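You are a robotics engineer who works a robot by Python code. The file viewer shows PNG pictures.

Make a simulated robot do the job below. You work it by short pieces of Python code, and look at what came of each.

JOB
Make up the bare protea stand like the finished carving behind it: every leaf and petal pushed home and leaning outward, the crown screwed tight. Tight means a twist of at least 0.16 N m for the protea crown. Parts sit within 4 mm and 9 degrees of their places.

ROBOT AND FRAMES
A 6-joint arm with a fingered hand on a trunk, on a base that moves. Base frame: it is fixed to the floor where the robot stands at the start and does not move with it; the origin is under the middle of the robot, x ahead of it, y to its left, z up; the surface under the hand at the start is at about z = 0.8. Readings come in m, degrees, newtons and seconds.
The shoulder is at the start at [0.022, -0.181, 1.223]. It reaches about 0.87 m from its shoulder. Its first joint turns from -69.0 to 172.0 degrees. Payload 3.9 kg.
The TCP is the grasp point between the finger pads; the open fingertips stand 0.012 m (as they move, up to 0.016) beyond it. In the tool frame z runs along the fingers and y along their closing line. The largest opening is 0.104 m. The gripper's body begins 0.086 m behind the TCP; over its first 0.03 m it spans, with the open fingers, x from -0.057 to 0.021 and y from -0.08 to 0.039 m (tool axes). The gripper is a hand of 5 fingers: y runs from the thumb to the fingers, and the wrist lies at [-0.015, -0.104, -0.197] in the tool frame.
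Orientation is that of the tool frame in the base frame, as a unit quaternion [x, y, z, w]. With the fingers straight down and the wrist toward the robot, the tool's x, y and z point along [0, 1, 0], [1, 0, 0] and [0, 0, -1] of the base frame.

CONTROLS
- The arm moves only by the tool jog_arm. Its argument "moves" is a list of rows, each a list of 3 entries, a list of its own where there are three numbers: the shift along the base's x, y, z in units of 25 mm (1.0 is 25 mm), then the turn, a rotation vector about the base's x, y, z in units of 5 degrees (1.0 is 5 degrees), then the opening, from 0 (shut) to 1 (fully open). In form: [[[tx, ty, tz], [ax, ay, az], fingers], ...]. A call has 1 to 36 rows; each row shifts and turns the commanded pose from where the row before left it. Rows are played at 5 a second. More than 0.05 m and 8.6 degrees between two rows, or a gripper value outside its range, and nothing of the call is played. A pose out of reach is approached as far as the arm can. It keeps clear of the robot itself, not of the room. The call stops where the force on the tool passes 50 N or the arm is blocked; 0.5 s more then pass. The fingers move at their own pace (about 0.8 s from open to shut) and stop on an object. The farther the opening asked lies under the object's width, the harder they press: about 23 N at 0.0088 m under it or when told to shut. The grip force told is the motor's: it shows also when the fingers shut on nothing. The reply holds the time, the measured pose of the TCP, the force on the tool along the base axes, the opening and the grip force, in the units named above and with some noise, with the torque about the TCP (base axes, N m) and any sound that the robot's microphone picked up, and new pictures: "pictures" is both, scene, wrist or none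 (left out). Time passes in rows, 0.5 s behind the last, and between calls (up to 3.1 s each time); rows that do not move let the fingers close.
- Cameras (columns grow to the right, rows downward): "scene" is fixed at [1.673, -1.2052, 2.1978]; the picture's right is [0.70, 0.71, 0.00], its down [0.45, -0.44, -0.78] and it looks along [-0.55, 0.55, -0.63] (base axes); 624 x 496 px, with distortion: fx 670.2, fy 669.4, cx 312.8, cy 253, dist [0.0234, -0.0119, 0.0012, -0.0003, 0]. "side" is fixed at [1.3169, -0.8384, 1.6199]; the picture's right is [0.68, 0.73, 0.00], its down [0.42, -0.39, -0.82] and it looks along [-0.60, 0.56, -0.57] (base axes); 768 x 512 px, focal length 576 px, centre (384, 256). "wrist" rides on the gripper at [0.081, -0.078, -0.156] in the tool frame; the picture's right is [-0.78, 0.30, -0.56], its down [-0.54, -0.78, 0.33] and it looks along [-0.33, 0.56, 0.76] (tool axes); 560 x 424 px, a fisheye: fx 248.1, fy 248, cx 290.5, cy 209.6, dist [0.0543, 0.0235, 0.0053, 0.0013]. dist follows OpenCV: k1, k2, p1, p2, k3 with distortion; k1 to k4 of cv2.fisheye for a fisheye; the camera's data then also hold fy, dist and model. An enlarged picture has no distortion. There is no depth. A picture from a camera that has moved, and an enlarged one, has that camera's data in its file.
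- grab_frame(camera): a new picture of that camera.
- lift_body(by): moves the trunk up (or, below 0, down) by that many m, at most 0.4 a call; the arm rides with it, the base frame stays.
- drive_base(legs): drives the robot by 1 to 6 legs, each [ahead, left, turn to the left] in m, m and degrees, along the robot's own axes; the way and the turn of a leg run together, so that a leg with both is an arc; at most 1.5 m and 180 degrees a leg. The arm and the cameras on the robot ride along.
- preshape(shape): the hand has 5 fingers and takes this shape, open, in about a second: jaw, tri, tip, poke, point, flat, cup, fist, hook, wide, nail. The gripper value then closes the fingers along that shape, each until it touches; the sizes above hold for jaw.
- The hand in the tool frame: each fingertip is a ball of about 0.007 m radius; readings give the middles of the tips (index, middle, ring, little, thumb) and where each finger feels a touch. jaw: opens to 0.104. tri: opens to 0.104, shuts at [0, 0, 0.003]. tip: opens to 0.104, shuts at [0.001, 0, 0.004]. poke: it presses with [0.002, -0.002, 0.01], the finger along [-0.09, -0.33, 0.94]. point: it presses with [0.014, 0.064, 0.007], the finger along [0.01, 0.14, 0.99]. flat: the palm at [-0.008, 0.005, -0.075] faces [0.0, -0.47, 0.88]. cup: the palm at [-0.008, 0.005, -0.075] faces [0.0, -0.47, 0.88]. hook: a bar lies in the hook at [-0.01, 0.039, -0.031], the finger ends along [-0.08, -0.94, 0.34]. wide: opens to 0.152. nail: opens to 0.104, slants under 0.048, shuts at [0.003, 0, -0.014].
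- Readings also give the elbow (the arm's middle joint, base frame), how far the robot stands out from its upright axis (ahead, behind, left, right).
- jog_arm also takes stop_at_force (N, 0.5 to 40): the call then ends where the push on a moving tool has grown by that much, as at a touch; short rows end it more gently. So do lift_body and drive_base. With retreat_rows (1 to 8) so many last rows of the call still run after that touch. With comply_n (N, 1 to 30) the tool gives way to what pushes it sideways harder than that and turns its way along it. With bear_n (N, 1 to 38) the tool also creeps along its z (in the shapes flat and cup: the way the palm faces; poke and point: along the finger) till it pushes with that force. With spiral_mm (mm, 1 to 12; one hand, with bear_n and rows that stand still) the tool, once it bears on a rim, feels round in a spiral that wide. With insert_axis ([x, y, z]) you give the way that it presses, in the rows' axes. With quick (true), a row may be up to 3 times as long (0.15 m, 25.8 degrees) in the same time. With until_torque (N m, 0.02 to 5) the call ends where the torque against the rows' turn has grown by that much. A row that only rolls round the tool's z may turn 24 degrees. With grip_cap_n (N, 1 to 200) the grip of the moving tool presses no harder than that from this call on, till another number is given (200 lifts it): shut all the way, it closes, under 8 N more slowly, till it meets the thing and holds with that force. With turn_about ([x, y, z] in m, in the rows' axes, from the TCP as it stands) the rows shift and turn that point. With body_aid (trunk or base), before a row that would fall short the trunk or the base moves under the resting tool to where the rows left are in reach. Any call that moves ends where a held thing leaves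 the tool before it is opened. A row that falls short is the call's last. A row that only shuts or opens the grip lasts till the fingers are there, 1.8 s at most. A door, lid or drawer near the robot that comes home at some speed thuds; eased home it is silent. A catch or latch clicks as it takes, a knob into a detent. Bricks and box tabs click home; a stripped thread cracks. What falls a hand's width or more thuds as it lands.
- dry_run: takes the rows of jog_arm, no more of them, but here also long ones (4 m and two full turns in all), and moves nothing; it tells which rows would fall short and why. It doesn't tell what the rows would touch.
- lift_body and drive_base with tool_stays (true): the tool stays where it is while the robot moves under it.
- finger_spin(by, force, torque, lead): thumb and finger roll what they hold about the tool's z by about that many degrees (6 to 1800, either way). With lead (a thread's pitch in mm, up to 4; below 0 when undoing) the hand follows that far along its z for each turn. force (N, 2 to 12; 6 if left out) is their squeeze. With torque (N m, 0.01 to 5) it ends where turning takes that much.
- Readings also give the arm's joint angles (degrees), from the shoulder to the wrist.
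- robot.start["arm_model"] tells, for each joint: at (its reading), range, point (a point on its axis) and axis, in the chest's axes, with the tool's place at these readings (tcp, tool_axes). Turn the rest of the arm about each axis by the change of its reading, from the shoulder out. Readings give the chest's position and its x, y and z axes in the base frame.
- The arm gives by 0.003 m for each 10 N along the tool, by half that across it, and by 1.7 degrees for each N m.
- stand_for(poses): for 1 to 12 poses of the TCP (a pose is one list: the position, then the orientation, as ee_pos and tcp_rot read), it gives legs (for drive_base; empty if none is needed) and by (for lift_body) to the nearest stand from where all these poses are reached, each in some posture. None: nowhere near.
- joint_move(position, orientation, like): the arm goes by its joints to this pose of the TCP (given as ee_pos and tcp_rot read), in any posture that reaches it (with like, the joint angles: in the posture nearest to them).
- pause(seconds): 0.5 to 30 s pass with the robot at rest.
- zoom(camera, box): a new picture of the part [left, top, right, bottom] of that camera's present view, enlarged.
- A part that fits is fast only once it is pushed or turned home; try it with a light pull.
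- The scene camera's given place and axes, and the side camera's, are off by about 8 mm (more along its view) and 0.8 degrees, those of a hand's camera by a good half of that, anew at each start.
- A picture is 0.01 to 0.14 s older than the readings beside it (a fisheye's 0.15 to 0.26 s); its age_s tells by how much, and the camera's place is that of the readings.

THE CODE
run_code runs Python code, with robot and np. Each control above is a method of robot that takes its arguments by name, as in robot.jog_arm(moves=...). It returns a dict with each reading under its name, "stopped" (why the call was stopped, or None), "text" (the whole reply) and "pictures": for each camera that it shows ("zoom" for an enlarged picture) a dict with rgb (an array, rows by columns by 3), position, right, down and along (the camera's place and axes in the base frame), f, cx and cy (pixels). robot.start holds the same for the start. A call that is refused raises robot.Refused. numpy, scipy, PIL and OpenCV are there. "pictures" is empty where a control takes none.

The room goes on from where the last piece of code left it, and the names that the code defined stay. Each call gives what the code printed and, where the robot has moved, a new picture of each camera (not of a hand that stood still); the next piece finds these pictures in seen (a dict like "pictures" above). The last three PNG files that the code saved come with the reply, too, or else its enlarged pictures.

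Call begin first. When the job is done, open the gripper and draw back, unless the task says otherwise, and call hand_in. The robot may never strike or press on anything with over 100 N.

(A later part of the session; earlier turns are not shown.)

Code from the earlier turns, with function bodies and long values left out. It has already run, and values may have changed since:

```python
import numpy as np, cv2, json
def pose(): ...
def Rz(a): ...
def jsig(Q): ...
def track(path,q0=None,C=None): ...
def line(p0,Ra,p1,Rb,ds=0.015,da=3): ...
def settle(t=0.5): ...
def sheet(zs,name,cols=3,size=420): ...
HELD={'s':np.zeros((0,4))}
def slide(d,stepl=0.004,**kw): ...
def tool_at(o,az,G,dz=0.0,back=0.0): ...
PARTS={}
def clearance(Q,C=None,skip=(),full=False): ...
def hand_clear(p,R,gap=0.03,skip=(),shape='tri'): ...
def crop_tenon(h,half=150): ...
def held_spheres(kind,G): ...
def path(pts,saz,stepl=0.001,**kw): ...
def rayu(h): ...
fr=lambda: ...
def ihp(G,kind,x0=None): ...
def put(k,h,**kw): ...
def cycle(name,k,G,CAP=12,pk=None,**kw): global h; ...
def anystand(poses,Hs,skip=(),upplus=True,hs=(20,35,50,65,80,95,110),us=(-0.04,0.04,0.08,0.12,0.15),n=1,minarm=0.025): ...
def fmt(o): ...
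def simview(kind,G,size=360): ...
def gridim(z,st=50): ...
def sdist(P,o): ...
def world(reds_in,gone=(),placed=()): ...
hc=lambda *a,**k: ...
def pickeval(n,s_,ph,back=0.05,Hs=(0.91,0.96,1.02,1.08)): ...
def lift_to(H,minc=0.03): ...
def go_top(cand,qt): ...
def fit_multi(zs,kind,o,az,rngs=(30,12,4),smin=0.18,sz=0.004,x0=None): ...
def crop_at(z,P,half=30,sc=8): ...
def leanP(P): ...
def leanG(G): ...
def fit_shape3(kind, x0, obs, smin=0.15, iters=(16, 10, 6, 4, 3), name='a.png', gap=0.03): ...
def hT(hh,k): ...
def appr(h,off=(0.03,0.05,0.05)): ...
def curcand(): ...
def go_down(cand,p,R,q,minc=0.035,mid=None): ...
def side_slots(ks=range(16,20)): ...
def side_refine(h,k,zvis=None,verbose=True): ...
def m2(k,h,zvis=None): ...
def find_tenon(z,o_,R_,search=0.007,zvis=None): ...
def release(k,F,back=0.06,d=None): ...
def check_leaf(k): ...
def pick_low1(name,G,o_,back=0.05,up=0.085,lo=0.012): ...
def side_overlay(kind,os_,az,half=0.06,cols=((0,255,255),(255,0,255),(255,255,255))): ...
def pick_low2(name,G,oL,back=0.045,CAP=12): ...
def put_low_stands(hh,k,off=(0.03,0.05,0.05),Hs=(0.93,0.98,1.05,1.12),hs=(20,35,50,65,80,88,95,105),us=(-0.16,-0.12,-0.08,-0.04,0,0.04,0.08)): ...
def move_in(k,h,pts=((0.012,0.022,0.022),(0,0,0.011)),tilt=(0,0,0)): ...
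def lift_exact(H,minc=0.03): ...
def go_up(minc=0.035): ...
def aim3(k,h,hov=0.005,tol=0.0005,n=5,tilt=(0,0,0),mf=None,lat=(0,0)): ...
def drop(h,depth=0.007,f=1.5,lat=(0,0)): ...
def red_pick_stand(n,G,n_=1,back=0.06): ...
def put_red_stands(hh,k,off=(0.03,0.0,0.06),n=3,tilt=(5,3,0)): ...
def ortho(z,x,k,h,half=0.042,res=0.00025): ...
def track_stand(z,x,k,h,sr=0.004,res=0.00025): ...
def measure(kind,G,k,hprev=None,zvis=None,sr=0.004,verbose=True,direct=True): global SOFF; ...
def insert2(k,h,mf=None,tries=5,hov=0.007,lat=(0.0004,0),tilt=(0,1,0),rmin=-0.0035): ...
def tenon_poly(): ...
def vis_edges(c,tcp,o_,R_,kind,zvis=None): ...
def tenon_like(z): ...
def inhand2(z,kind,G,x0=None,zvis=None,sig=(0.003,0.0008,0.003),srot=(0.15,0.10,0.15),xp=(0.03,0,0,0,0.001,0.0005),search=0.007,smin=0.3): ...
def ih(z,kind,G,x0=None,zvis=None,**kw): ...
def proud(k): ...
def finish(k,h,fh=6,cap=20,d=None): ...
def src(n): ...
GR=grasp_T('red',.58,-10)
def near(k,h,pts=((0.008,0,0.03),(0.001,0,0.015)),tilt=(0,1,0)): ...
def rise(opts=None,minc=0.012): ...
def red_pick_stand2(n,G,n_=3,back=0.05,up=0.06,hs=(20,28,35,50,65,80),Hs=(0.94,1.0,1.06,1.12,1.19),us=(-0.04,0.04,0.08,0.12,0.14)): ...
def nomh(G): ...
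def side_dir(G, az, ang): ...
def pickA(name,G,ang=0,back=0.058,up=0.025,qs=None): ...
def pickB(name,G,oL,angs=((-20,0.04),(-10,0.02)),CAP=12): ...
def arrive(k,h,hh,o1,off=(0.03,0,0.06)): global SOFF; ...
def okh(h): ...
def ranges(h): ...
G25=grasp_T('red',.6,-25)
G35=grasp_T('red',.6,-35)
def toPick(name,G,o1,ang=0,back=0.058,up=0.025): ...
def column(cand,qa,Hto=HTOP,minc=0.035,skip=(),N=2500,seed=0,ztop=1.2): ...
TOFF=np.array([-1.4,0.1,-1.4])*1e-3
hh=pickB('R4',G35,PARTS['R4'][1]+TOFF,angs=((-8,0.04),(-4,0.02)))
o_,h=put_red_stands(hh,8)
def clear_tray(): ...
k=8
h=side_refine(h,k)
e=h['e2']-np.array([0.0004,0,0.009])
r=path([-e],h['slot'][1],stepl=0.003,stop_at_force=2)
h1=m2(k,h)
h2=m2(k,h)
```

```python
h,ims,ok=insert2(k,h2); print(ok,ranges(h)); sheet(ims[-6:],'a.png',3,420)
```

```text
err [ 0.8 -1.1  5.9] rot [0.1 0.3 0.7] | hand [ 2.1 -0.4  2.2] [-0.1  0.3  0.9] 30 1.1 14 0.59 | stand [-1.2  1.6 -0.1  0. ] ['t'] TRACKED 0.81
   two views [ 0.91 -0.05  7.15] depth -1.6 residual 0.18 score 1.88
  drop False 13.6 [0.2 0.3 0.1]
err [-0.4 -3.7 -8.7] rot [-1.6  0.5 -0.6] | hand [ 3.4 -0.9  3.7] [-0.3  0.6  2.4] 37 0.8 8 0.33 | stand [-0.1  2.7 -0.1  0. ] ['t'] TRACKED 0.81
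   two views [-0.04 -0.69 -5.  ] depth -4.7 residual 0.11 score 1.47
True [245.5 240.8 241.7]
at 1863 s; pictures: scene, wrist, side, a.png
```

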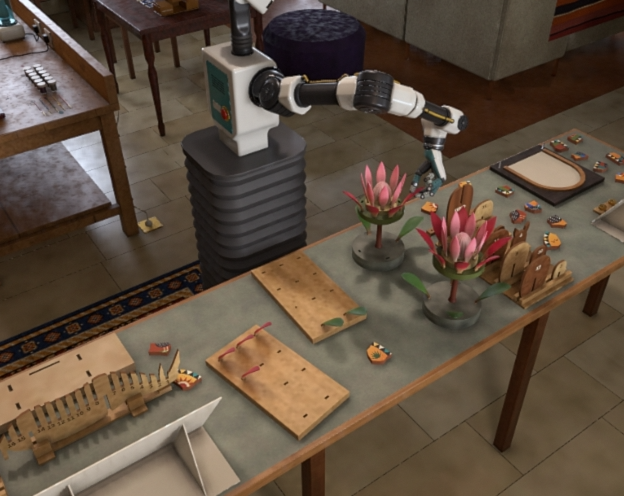

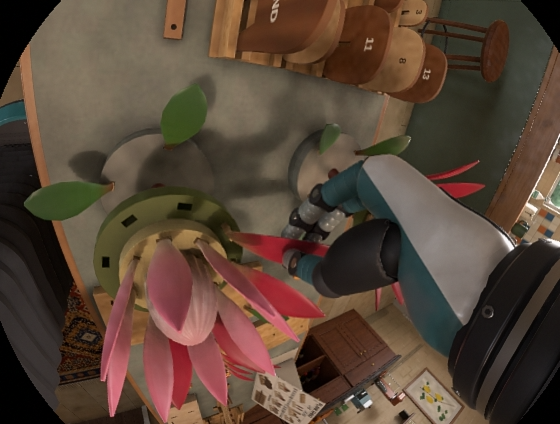

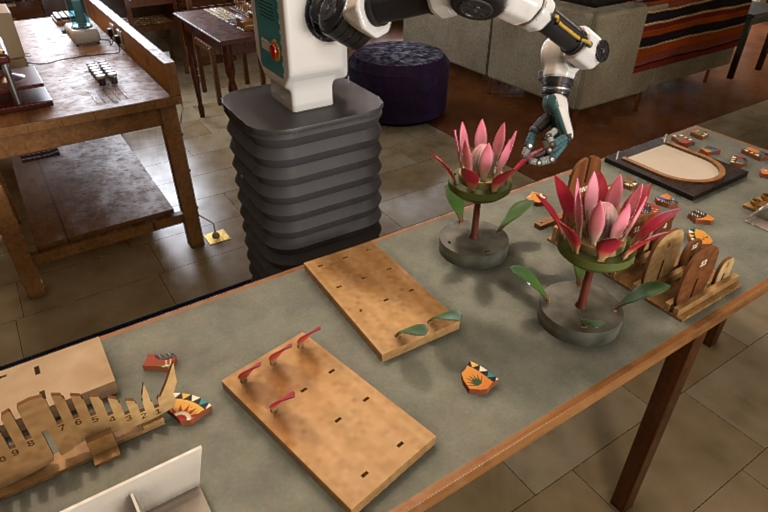

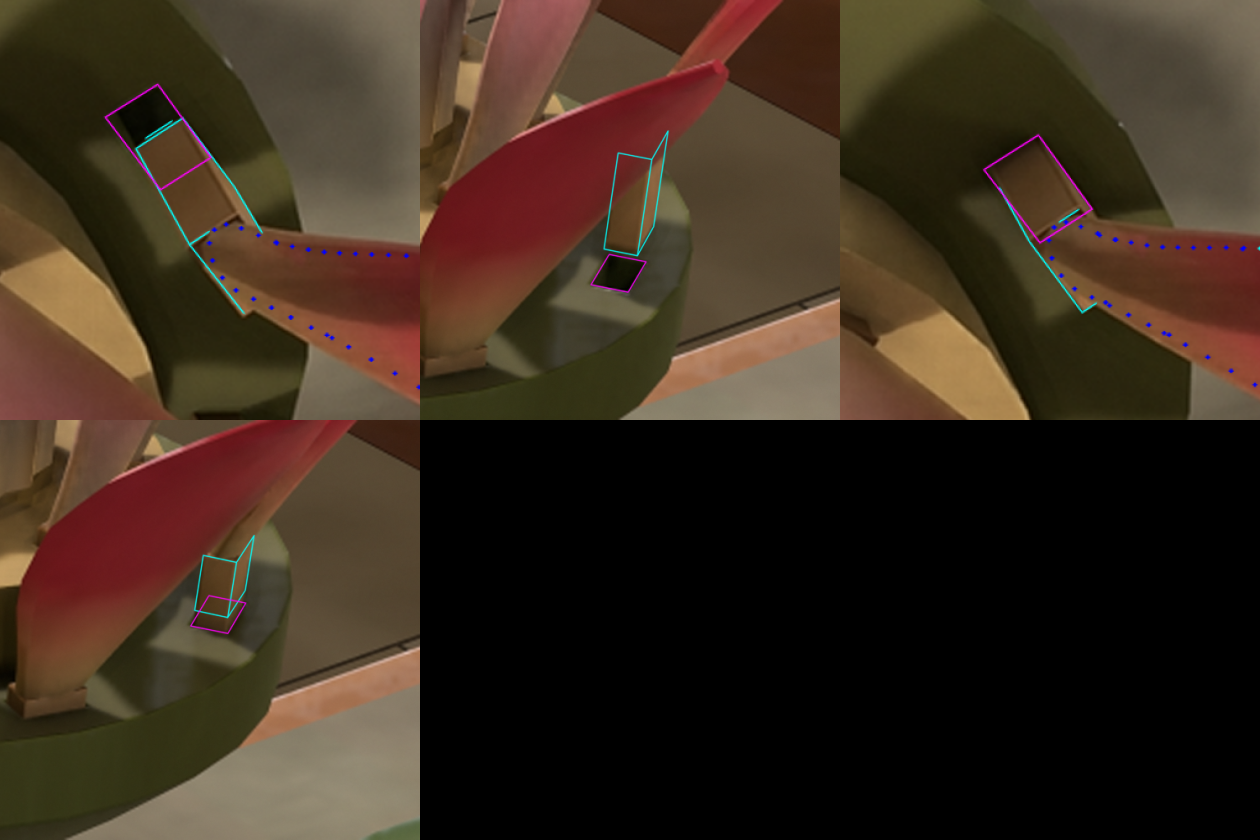

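```python
ims=finish(k,h); sheet(ims,'a.png',4,400)
```

```text
home 3.6:[0.5, -0.3, 0.4] 4.3:[0.4, -0.1, 0.1] 7.0:[0.0, -0.1, 0.1] 7.5:[-0.1, 0.4, 0.0] 10.6:[-0.3, -0.1, 0.3] 10.1:[1.2, 0.3, 3.0] 10.6:[2.5, -0.7, 6.0] 12.6:[3.5, -0.5, 7.8]
  retreat [ 1.3 -0.3  1.8] [(0.0176, 'P7'), (0.0233, 'P6'), (0.0499, 'crown')]
  seat [-1.6  1.5 -0.   0.2  0.3  2.5] [53] 0.38
at 1883 s; pictures: scene, wrist, side, a.png
```

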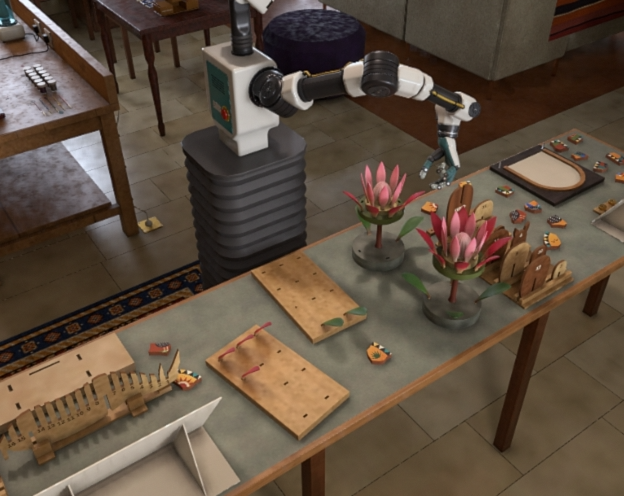

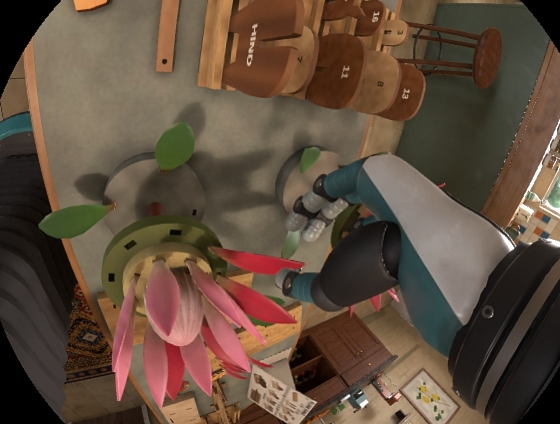

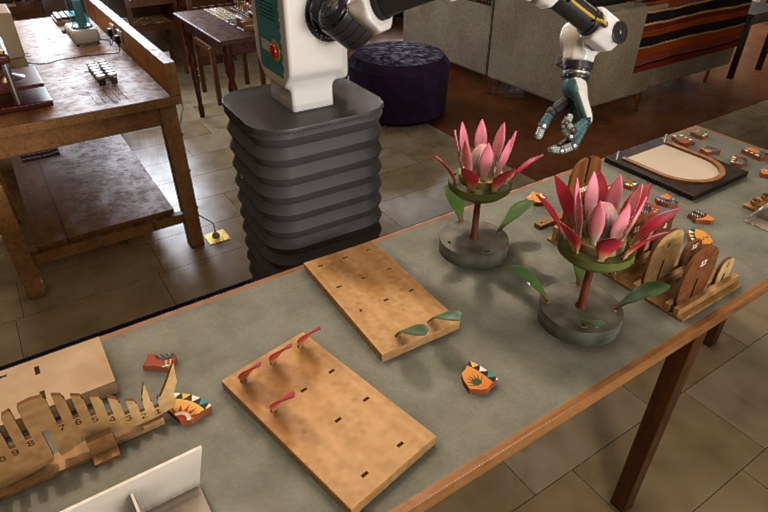

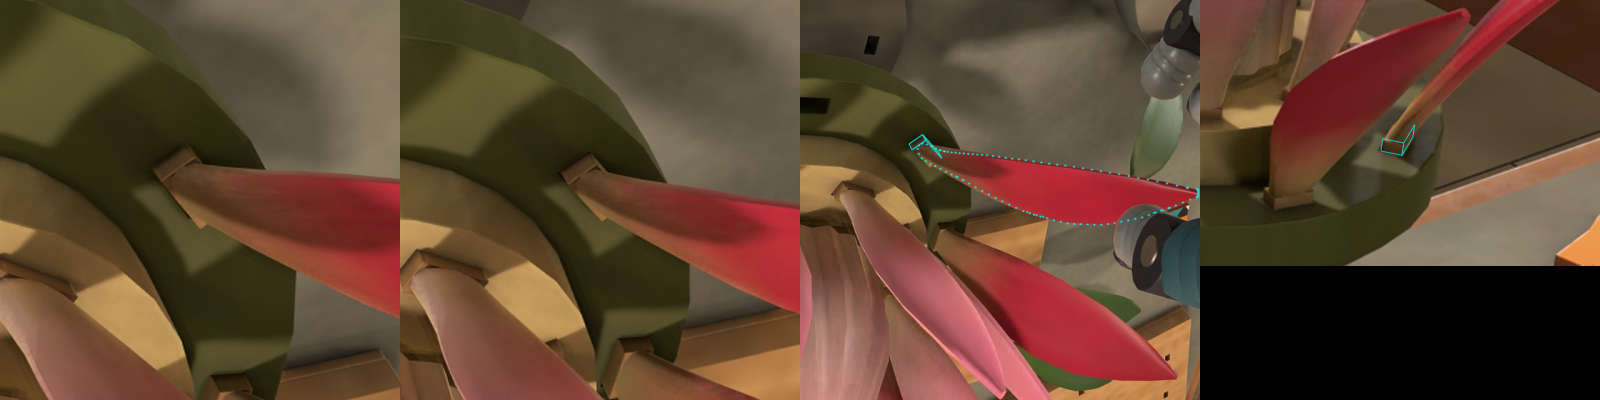

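```python
rise()
sv=HELD['s']; HELD['s']=held_spheres('red',G35); o9,_=put_red_stands(nomh(G35),9,n=2); HELD['s']=sv
assert o9 and o9[0][0]>0.45
o3=red_pick_stand2('R3',G35,4)
for x in o3: print(fmt([x]))
fm=toPick('R3',G35,o3[0],ang=-10)
```

```text
rise [0.022 0.034 0.07 ] 0.031 0.087
0.96 [-0.08, 0.6, 20.0, 1.27] [-23, 116, 87, -83, 45, 119] 0.109 P5
0.94 [-0.16, 0.15, 65.0, 1.27] [-33, 119, 66, -79, 57, 146] 0.120 P5
[(0.012611573315314005, 'P5'), (0.010778493009698718, 'P5'), (0.0253435150313264, 'P7')] (0.0152, 'P5') (0.0424, 'P5')
0.75 [0.12, -0.08, 28.0, 0.94] [22, 114, 62, -95, 97, 153] 0.123 dino
0.73 [0.08, -0.15, 35.0, 0.94] [15, 116, 54, -91, 96, 155] 0.119 dino
0.68 [0.12, -0.0, 20.0, 1.06] [-30, 124, 49, -67, 69, 149] 0.154 dino
0.66 [0.12, -0.0, 20.0, 1.0] [-11, 122, 52, -75, 78, 148] 0.154 dino
down (0.047269133187954476, 'R3')
[(0.0257, 'R3'), (0.0608, 't2'), (0.065, 'R1')] 17.6 0.077
[-2.3  6.5  3.2  0.4  0.1  2.4] [72, 59] 0.48
at 1912 s; pictures: scene, wrist, side, a.png
```

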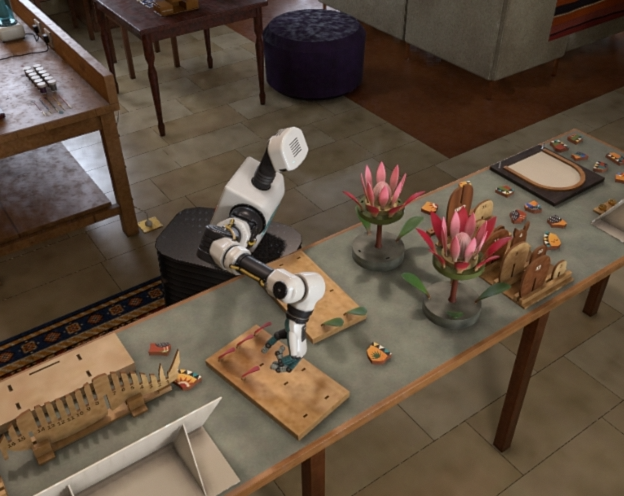

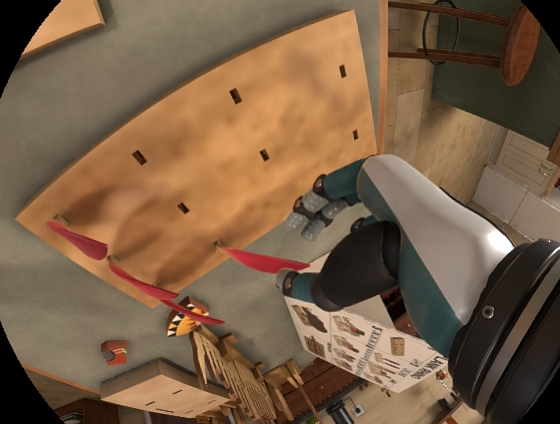

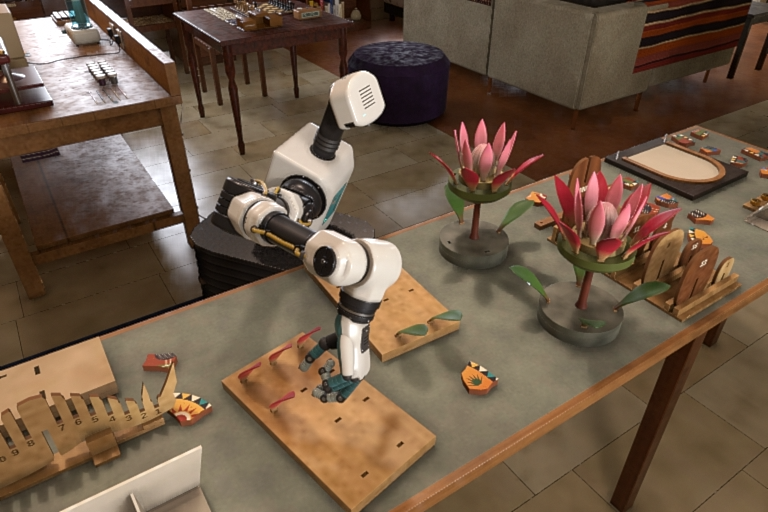

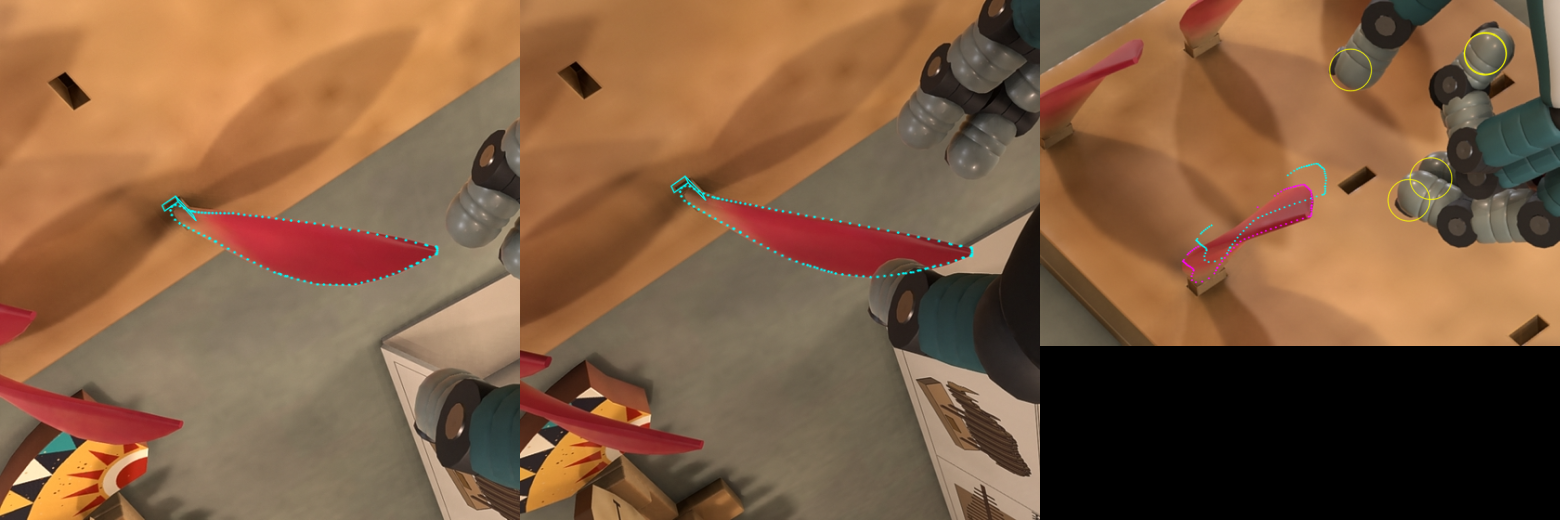

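```python
hh=pickB('R3',G35,PARTS['R3'][1]+TOFF,angs=((-8,0.04),(-4,0.02)))
o_,h=put_red_stands(hh,9)
DR=[-0.0007]
def fixrange(h,verbose=True):
    # keep the bearing from the wrist camera, but take the distance from the known grip
    so,saz=h['slot']; o_,R_=h['W']; b=o_+R_.apply([0,0,-0.008]); cp=h['z']['position']; u=(b-cp)/np.linalg.norm(b-cp)
    h.pop('e2',None); rg=ranges(h); dl=(rg[2]-rg[0])/1000+DR[0]
    h['e2']=h['err']+Rz(saz).inv().apply(u*dl); h['res']=0; h['u']=Rz(saz).inv().apply(u)
    if verbose: print('   known range',(h['e2']*1000).round(2),'depth',round(dl*1000,1),'ray',h['u'].round(2))
    return h
def m1(k,h,zvis=None):
    h=dict(h); h['x']=h['x']*0.5
    return fixrange(measure(HELD['kind'],HELD['G'],k,h,zvis=zvis))
```

```text
in (0.048, 't2') 0.0155 17.1 0.074
  in (0.0378, 't2') 0.0123 16.9 0.068
  in (0.0263, 't2') -0.0045 16.9 0.058
  closed 0.0087 11.9 [-0.48, 0.08, 0.81] ['touch: [[0.0072, 0.0037, 0.0035], [-0.0079, 0.0046, 0.0022], -, -, [0.0008, -0.0027, 0.0021]]']
  lift [(0.0175, 'R0'), (0.036, 'table'), (0.056, 'R1')]
  in hand [4.  0.4 1.2] [-1.1  0.5  0.9] 31 1.4 14 0.96
0.93 [-0.16, 0.45, 35.0, 1.27] [-29, 119, 76, -73, 45, 120] 0.108 P5
0.92 [-0.16, 0.3, 50.0, 1.27] [-25, 115, 77, -83, 53, 136] 0.114 P5
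0.92 [-0.16, 0.3, 50.0, 1.34] [-40, 118, 75, -79, 41, 139] 0.115 P5
[(0.010598541881544533, 'P5'), (0.011008570847284318, 'P5'), (0.027424649573914436, 'P5')] (0.0133, 'P5') (0.038, 'P5')
at 1928 s; pictures: scene, wrist, side, a.png
```

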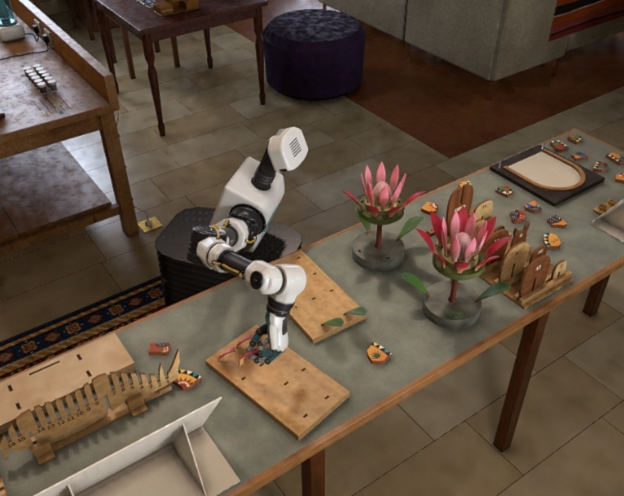

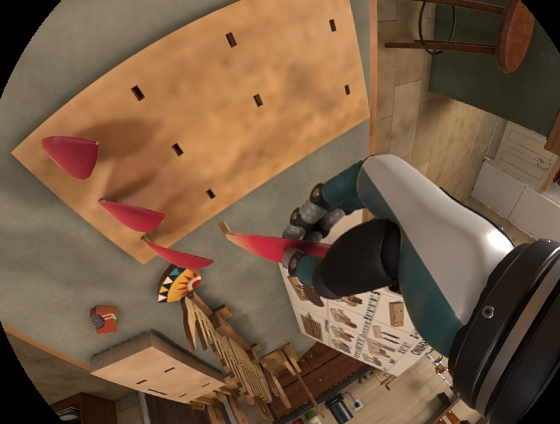

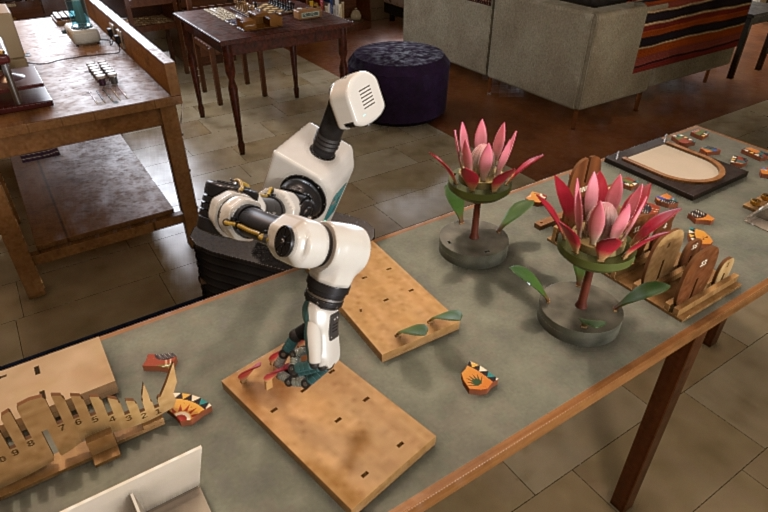

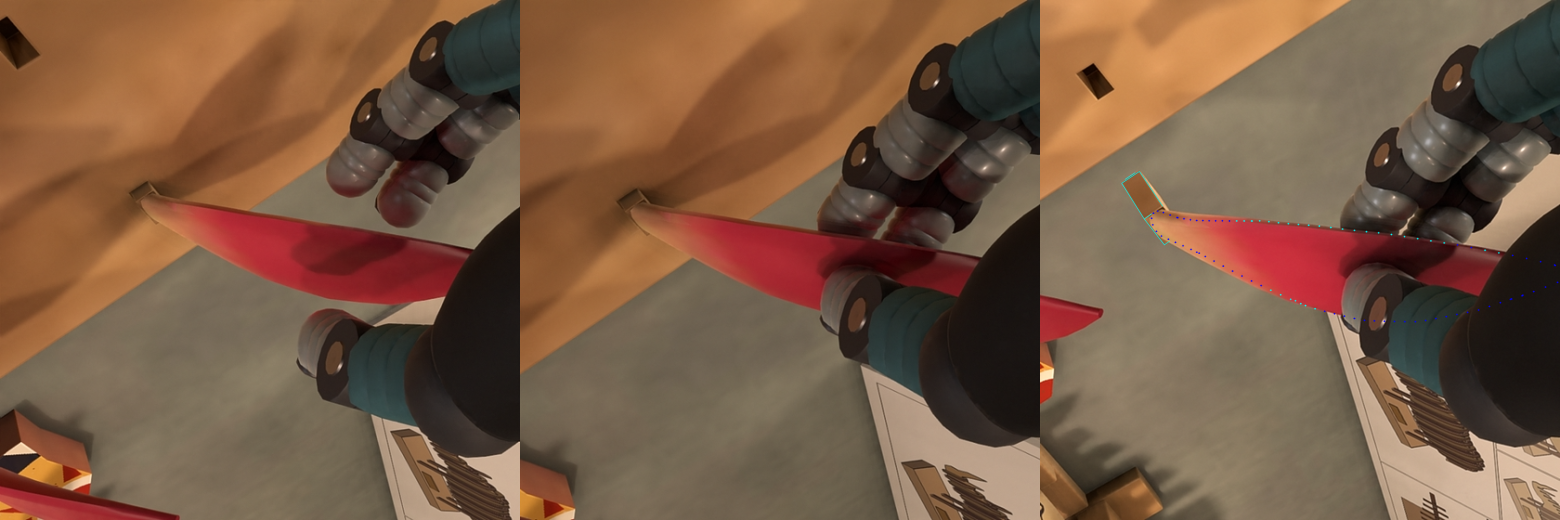

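```python
clear_tray()
k=9; h=arrive(k,h,hh,o_[2]); h0=h
h=near(k,h); h=m1(k,h); print(ranges(h))
sheet([h0['im'],h['im'],crop_tenon(h,170)],'a.png',3,520)
```

```text
clear [0.02 0.02 0.04] (0.01630091280597683, 'R0')
(0.027424654455696622, 'P5')
err [33.2 -5.4 60.4] rot [ 0.  -0.2  3. ] | hand [ 2.3 -0.9 -0.4] [-1.   0.8  1.9] 29 1.4 14 0.68 | stand [-2.5  1.4 -0.1  0. ] [9, 10] 
  move [(0.013, 'P5'), (0.0165, 'P7'), (0.0354, 'crown')]
err [ 7.6  2.6 32.4] rot [-0.   1.7 -3.5] | hand [4.4 1.1 1.7] [-2.2  0.2  0.6] 30 1.1 16 0.69 | stand [-2.3  0.3 -0.   0. ] [9, 10] trk [-0.11 -0.04] 0.77
  move [(0.0079, 'P5'), (0.0103, 'P7'), (0.0272, 'crown')]
err [-0.5  0.  13.8] rot [2.7 1.3 5.6] | hand [ 0.8 -0.5 -3.7] [-0.8  0.   1.1] 32 0.9 14 0.4 | stand [-1.9  0.3 -0.1  0. ] [9, 10] trk [-0.21 -0.12] 0.63
err [-0.5  0.1 13.8] rot [2.7 1.3 5.6] | hand [ 0.8 -0.5 -3.7] [-0.8  0.   1.1] 32 1.1 14 0.4 | stand [-1.9  0.3 -0.   0. ] [9, 10] trk [0.01 0.01] 0.95
   known range [-0.41  0.71 14.5 ] depth -0.9 ray [-0.08 -0.64 -0.76]
[241.9 241.  241.7]
at 1953 s; pictures: scene, wrist, side, a.png
```

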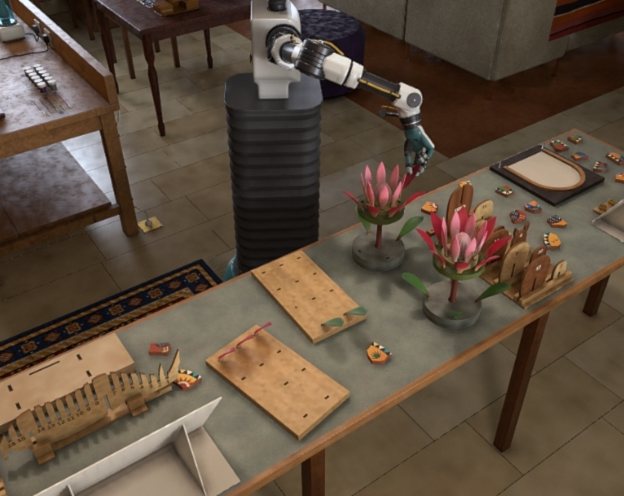

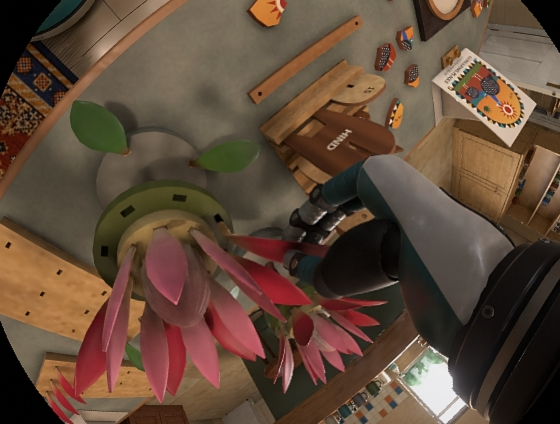

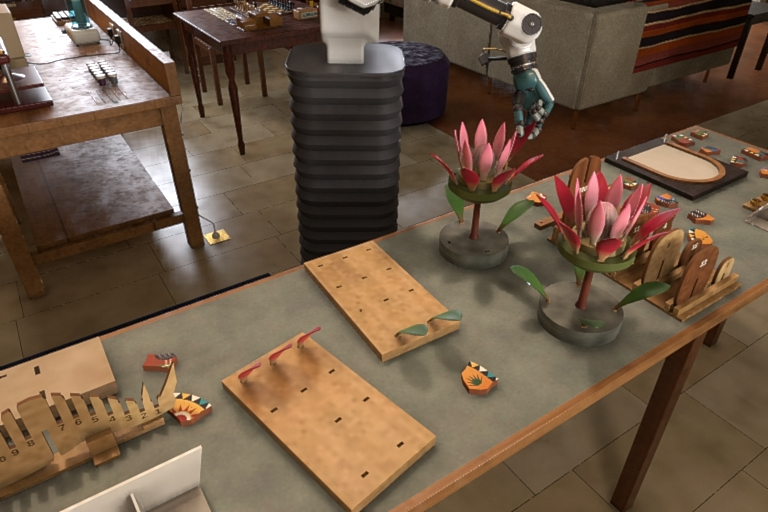

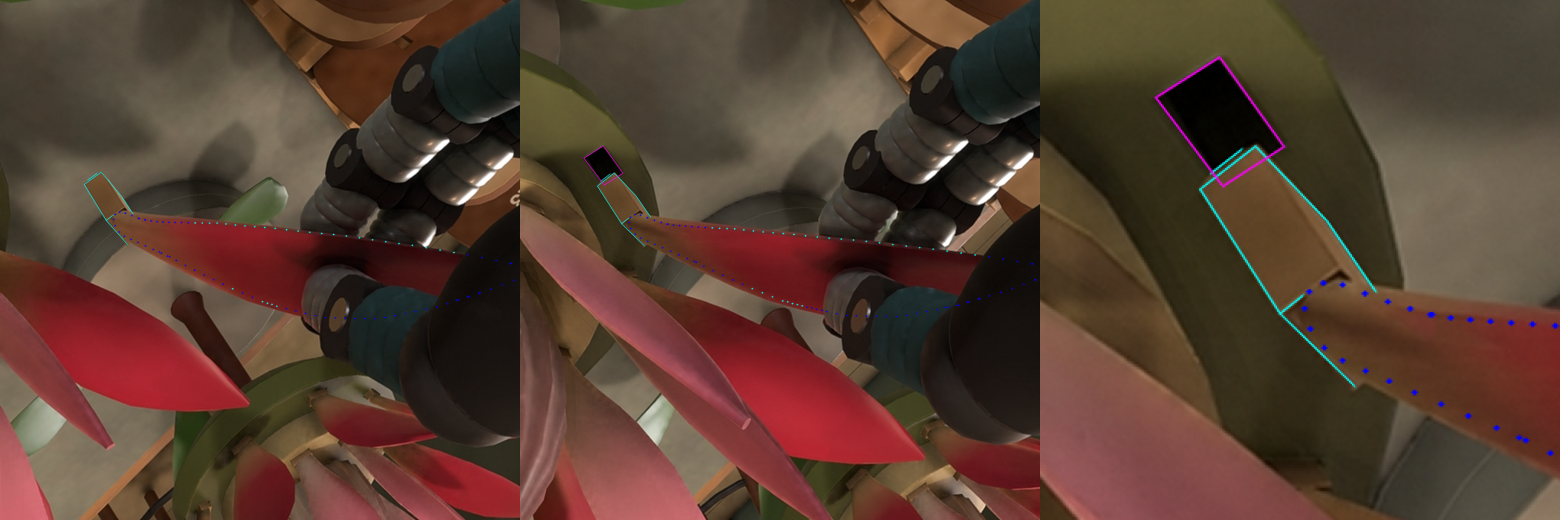

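```python
def m1(k,h,zvis=None):
    return fixrange(measure(HELD['kind'],HELD['G'],k,h,zvis=zvis))
h,ims,ok=insert2(k,h,mf=m1); print(ok,ranges(h)); sheet(ims[-6:]+[h['im']],'a.png',3,480)
```

```text
err [ 0.6 -1.4  7.4] rot [-0.9  1.2 -0.5] | hand [ 1.6 -0.4 -3. ] [-0.7 -0.   1. ] 32 0.9 14 0.56 | stand [-2.   0.3 -0.   0. ] ['t'] TRACKED 0.59
   known range [ 0.67 -0.93  7.88] depth -0.7 ray [-0.13 -0.67 -0.73]
err [ 0.1 -0.8  6.1] rot [-0.9  1.3 -0.9] | hand [ 1.8 -0.1 -2.8] [-0.8 -0.1  0.8] 32 1.1 14 0.67 | stand [-3.5  1.7 -0.   0. ] ['t'] TRACKED 0.55
   known range [ 0.18 -0.59  6.28] depth -0.3 ray [-0.13 -0.67 -0.73]
  drop False 12.8 [ 0.1 -0.1 -0. ]
err [-0.6  0.5 -4.7] rot [-0.4  2.8 -3.5] | hand [ 4.1  1.8 -2.3] [-3.6  0.8  0.4] 30 1.1 6 0.69 | stand [-2.6  3.4 -0.   0. ] ['t'] TRACKED 0.42
   known range [-0.74 -0.34 -5.59] depth 1.2 ray [-0.13 -0.67 -0.73]
True [240.2 241.4 242.1]
at 1961 s; pictures: scene, wrist, side, a.png
```

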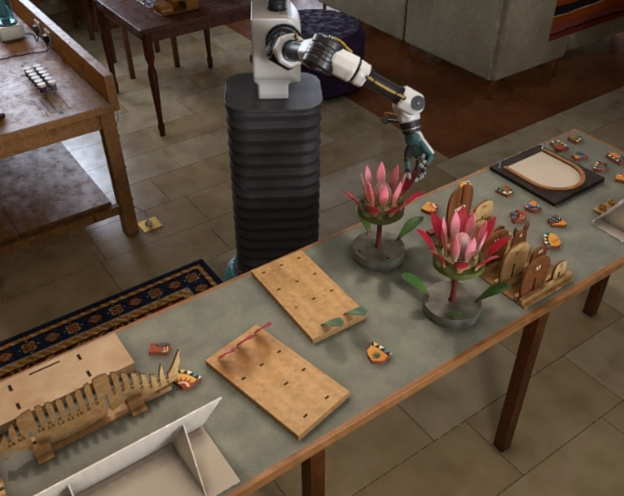

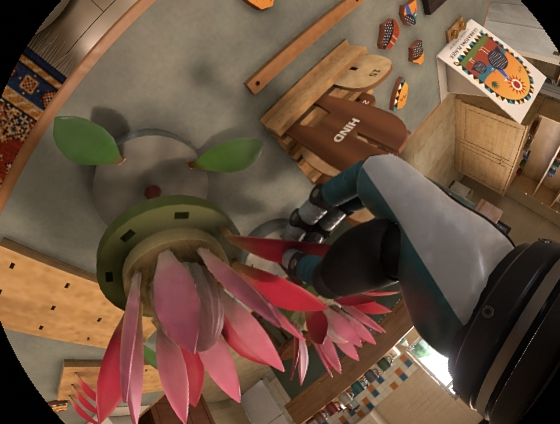

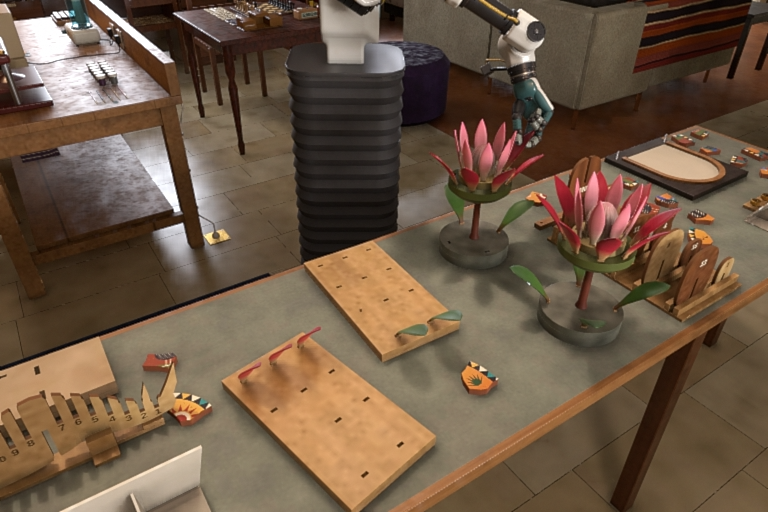

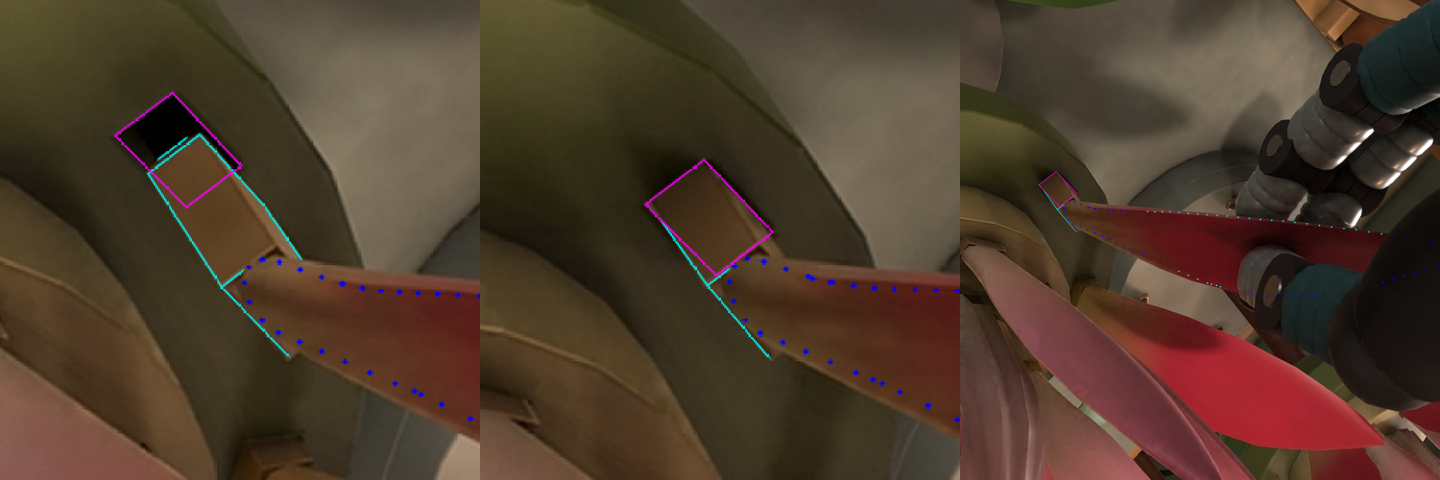

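```python
ims=finish(k,h); sheet(ims,'a.png',3,480)
```

```text
home 3.0:[-0.2, 0.3, 0.3] 5.0:[0.1, 0.2, 0.8] 5.1:[0.7, 0.8, 1.8] 7.0:[1.6, 0.6, 2.7] 9.5:[1.0, 0.4, 2.2] 9.7:[1.6, 0.0, 3.1] 11.1:[0.7, 0.6, 3.1] 12.1:[2.0, 0.8, 6.4]
  retreat [ 1.1 -0.   2.8] [(0.0201, 'P5'), (0.0293, 'P7'), (0.0534, 'P4')]
  seat [-1.5 -0.2  0.3 -0.1 -0.2  2.8] [54] 0.63
at 1981 s; pictures: scene, wrist, side, a.png
```

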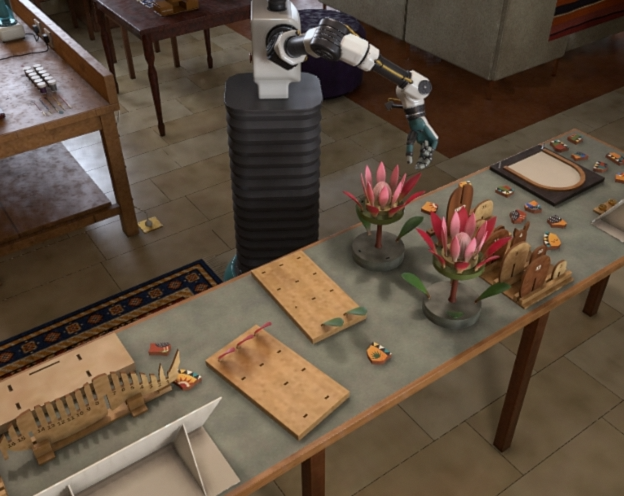

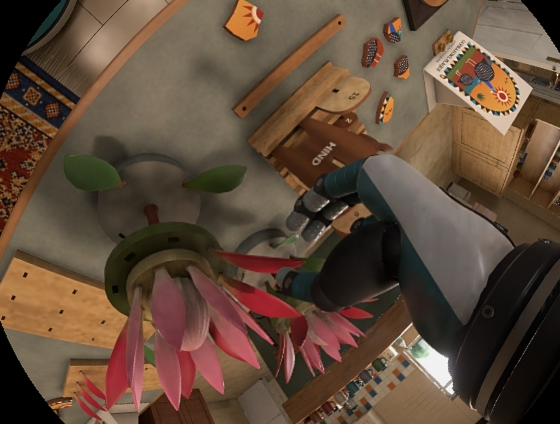

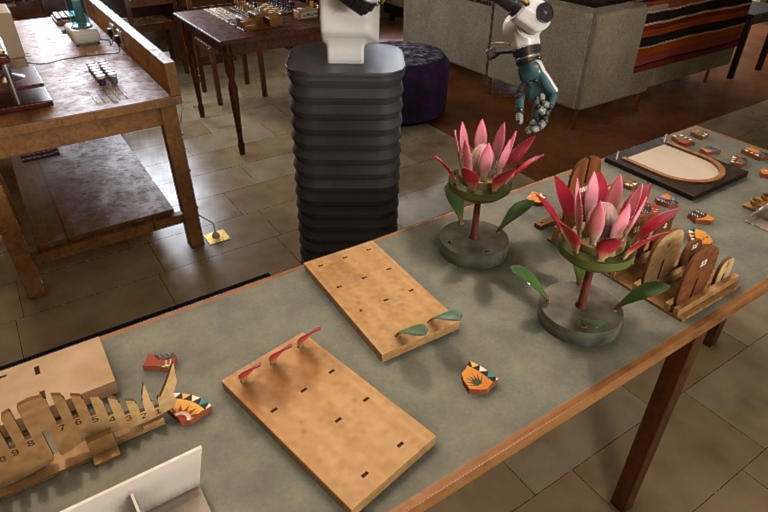

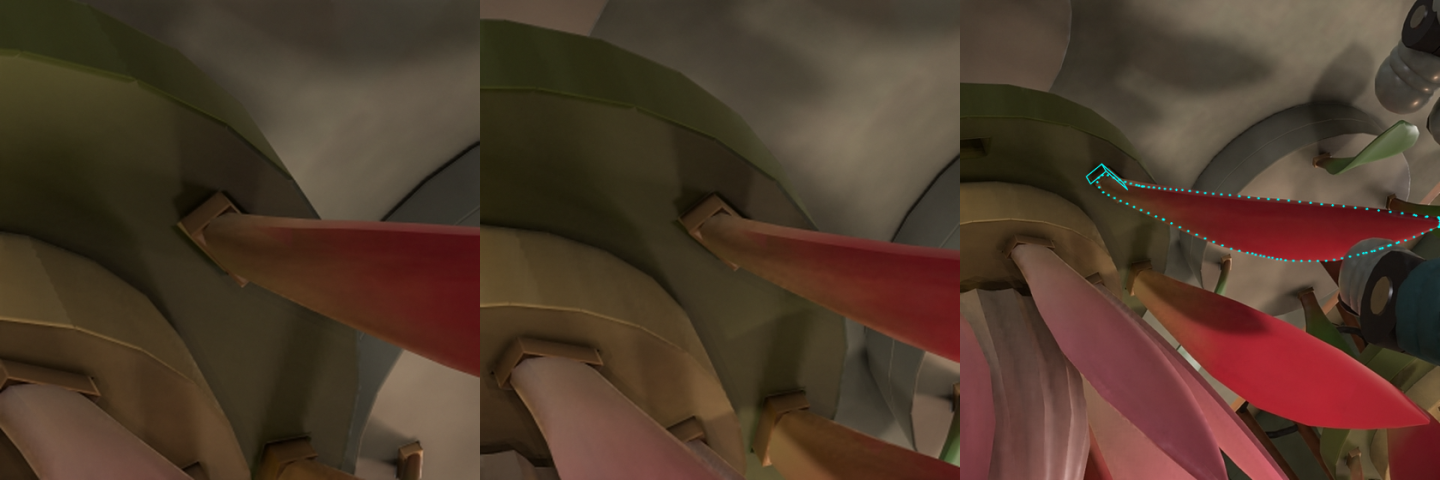

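```python
rise()
sv=HELD['s']
for kk_ in (10,11,12):
  for G_,nm in ((GR,'GR'),(G25,'-25')):
    print(kk_,nm); HELD['s']=held_spheres('red',G_)
    try: put_red_stands(nomh(G_),kk_,n=2)
    except Exception as e: print('ERR',e)
HELD['s']=sv
for G_,nm in ((GR,'GR'),(G25,'-25')):
    print('R2',nm)
    for x in red_pick_stand2('R2',G_,2): print(fmt([x]))
    _,o,az=PARTS['R2']; print(hand_clear(*tool_at(o,az,leanG(G_)),gap=0.028,skip=['R2']))
```

```text
rise [-0.009  0.041  0.069] 0.033 0.088
10 GR
1.00 [-0.16, 0.62, 20.0, 1.19] [-14, 116, 69, -58, 73, 61] 0.104 P4
0.98 [-0.16, 0.1, 65.0, 1.27] [-30, 118, 71, -59, 62, 110] 0.112 P5
[(0.012468194218843653, 'P4'), (0.010778493009698738, 'P4'), (0.025343515031326407, 'P5')] (0.0154, 'P4') (0.0463, 'P4')
10 -25
0.96 [-0.16, 0.55, 20.0, 1.12] [7, 115, 82, -61, 72, 63] 0.102 P3
0.95 [0.0, -0.2, 95.0, 1.27] [-30, 118, 71, -73, 58, 136] 0.120 P4
[(0.0134817383814233, 'P4'), (0.010778493009698738, 'P4'), (0.02534351503132638, 'P5')] (0.0161, 'P4') (0.0442, 'P4')
11 GR
0.98 [0.0, -0.1, 80.0, 1.34] [-30, 117, 99, -74, 49, 108] 0.111 P4
0.93 [0.0, -0.25, 95.0, 1.34] [-37, 115, 75, -61, 52, 97] 0.109 P3
[(0.012468194218843612, 'P3'), (0.010778493009698745, 'P3'), (0.025343515031326428, 'P4')] (0.0154, 'P3') (0.0463, 'P3')
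11 -25
0.98 [0.0, -0.32, 95.0, 1.27] [-32, 119, 72, -57, 47, 86] 0.104 P3
0.90 [-0.16, -0.18, 80.0, 1.12] [5, 113, 69, -65, 75, 66] 0.102 P2
[(0.013481738381423237, 'P3'), (0.010778493009698745, 'P3'), (0.025343515031326428, 'P4')] (0.0161, 'P3') (0.0442, 'P3')
12 GR
1.00 [0.0, -0.38, 95.0, 1.12] [-1, 117, 65, -57, 85, 44] 0.106 P2
1.00 [-0.16, 0.38, 20.0, 1.19] [-15, 119, 77, -50, 78, -23] 0.131 P2
[(0.012468194218843574, 'P2'), (0.010778493009698836, 'P2'), (0.02534351503132631, 'P3')] (0.0154, 'P2') (0.0463, 'P2')
12 -25
1.00 [-0.16, 0.15, 35.0, 1.19] [-18, 121, 81, -36, 73, -18] 0.117 R7
1.00 [-0.08, -0.3, 80.0, 1.12] [-6, 118, 67, -42, 76, 18] 0.110 P1
[(0.013481738381423216, 'P2'), (0.010778493009698836, 'P2'), (0.025343515031326296, 'P3')] (0.0161, 'P2') (0.0442, 'P2')
R2 GR
0.80 [0.08, -0.5, 65.0, 1.12] [-24, 112, 67, -61, 77, -145] 0.129 dino
0.79 [0.14, -0.65, 80.0, 1.12] [-23, 110, 63, -60, 79, -135] 0.108 dino
[(0.022, 'R1'), (0.0325, 't2'), (0.053, 'table')]
R2 -25
0.82 [0.04, 0.1, 20.0, 1.0] [0, 116, 57, -79, 86, 154] 0.196 t1
0.78 [0.04, 0.1, 20.0, 1.12] [-39, 121, 51, -60, 66, 155] 0.238 dino
[(0.0315, 't2'), (0.0353, 'R1'), (0.052, 'table')]
at 1986 s; pictures: scene, wrist, side
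```

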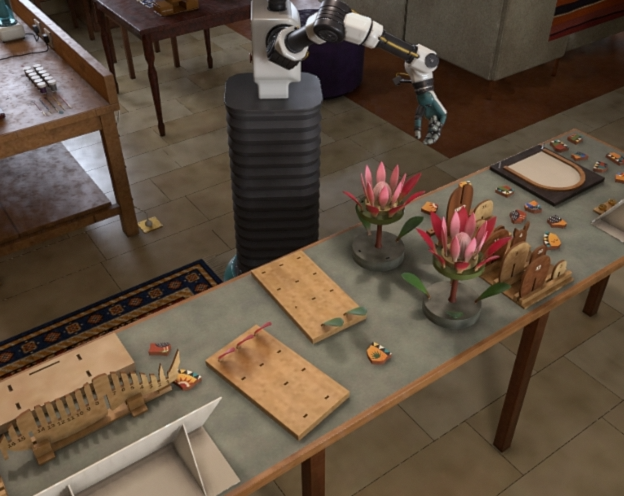

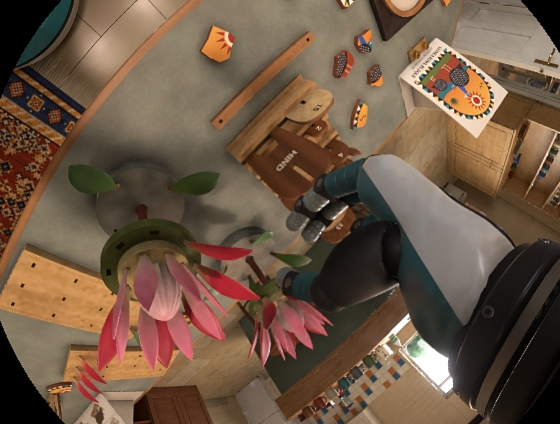

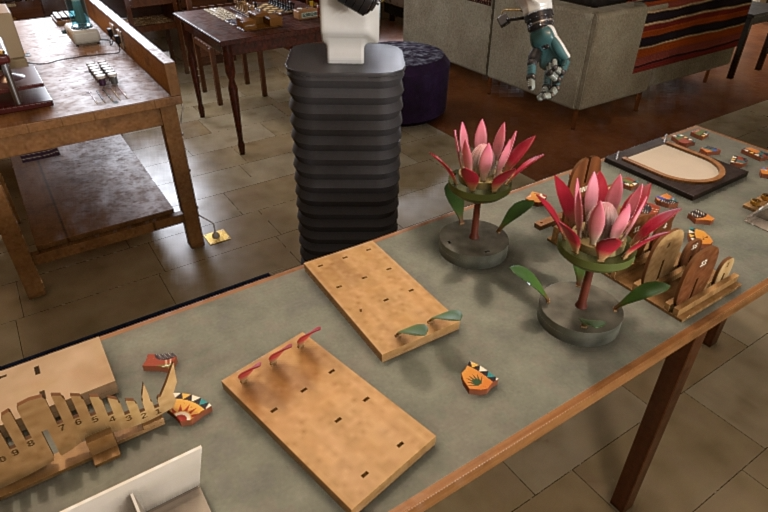

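```python
o2=red_pick_stand2('R2',G25,3)
fm=toPick('R2',G25,o2[1],ang=-15)
```

```text
down (0.046418820349566556, 'R2')
[(0.0217, 'R2'), (0.0651, 'L1'), (0.0674, 't2')] 17.0 0.064
[-2.1 -1.5 -2.6 -0.9 -0.2  3.2] [80, 51] 0.49
at 2002 s; pictures: scene, wrist, side, a.png
```

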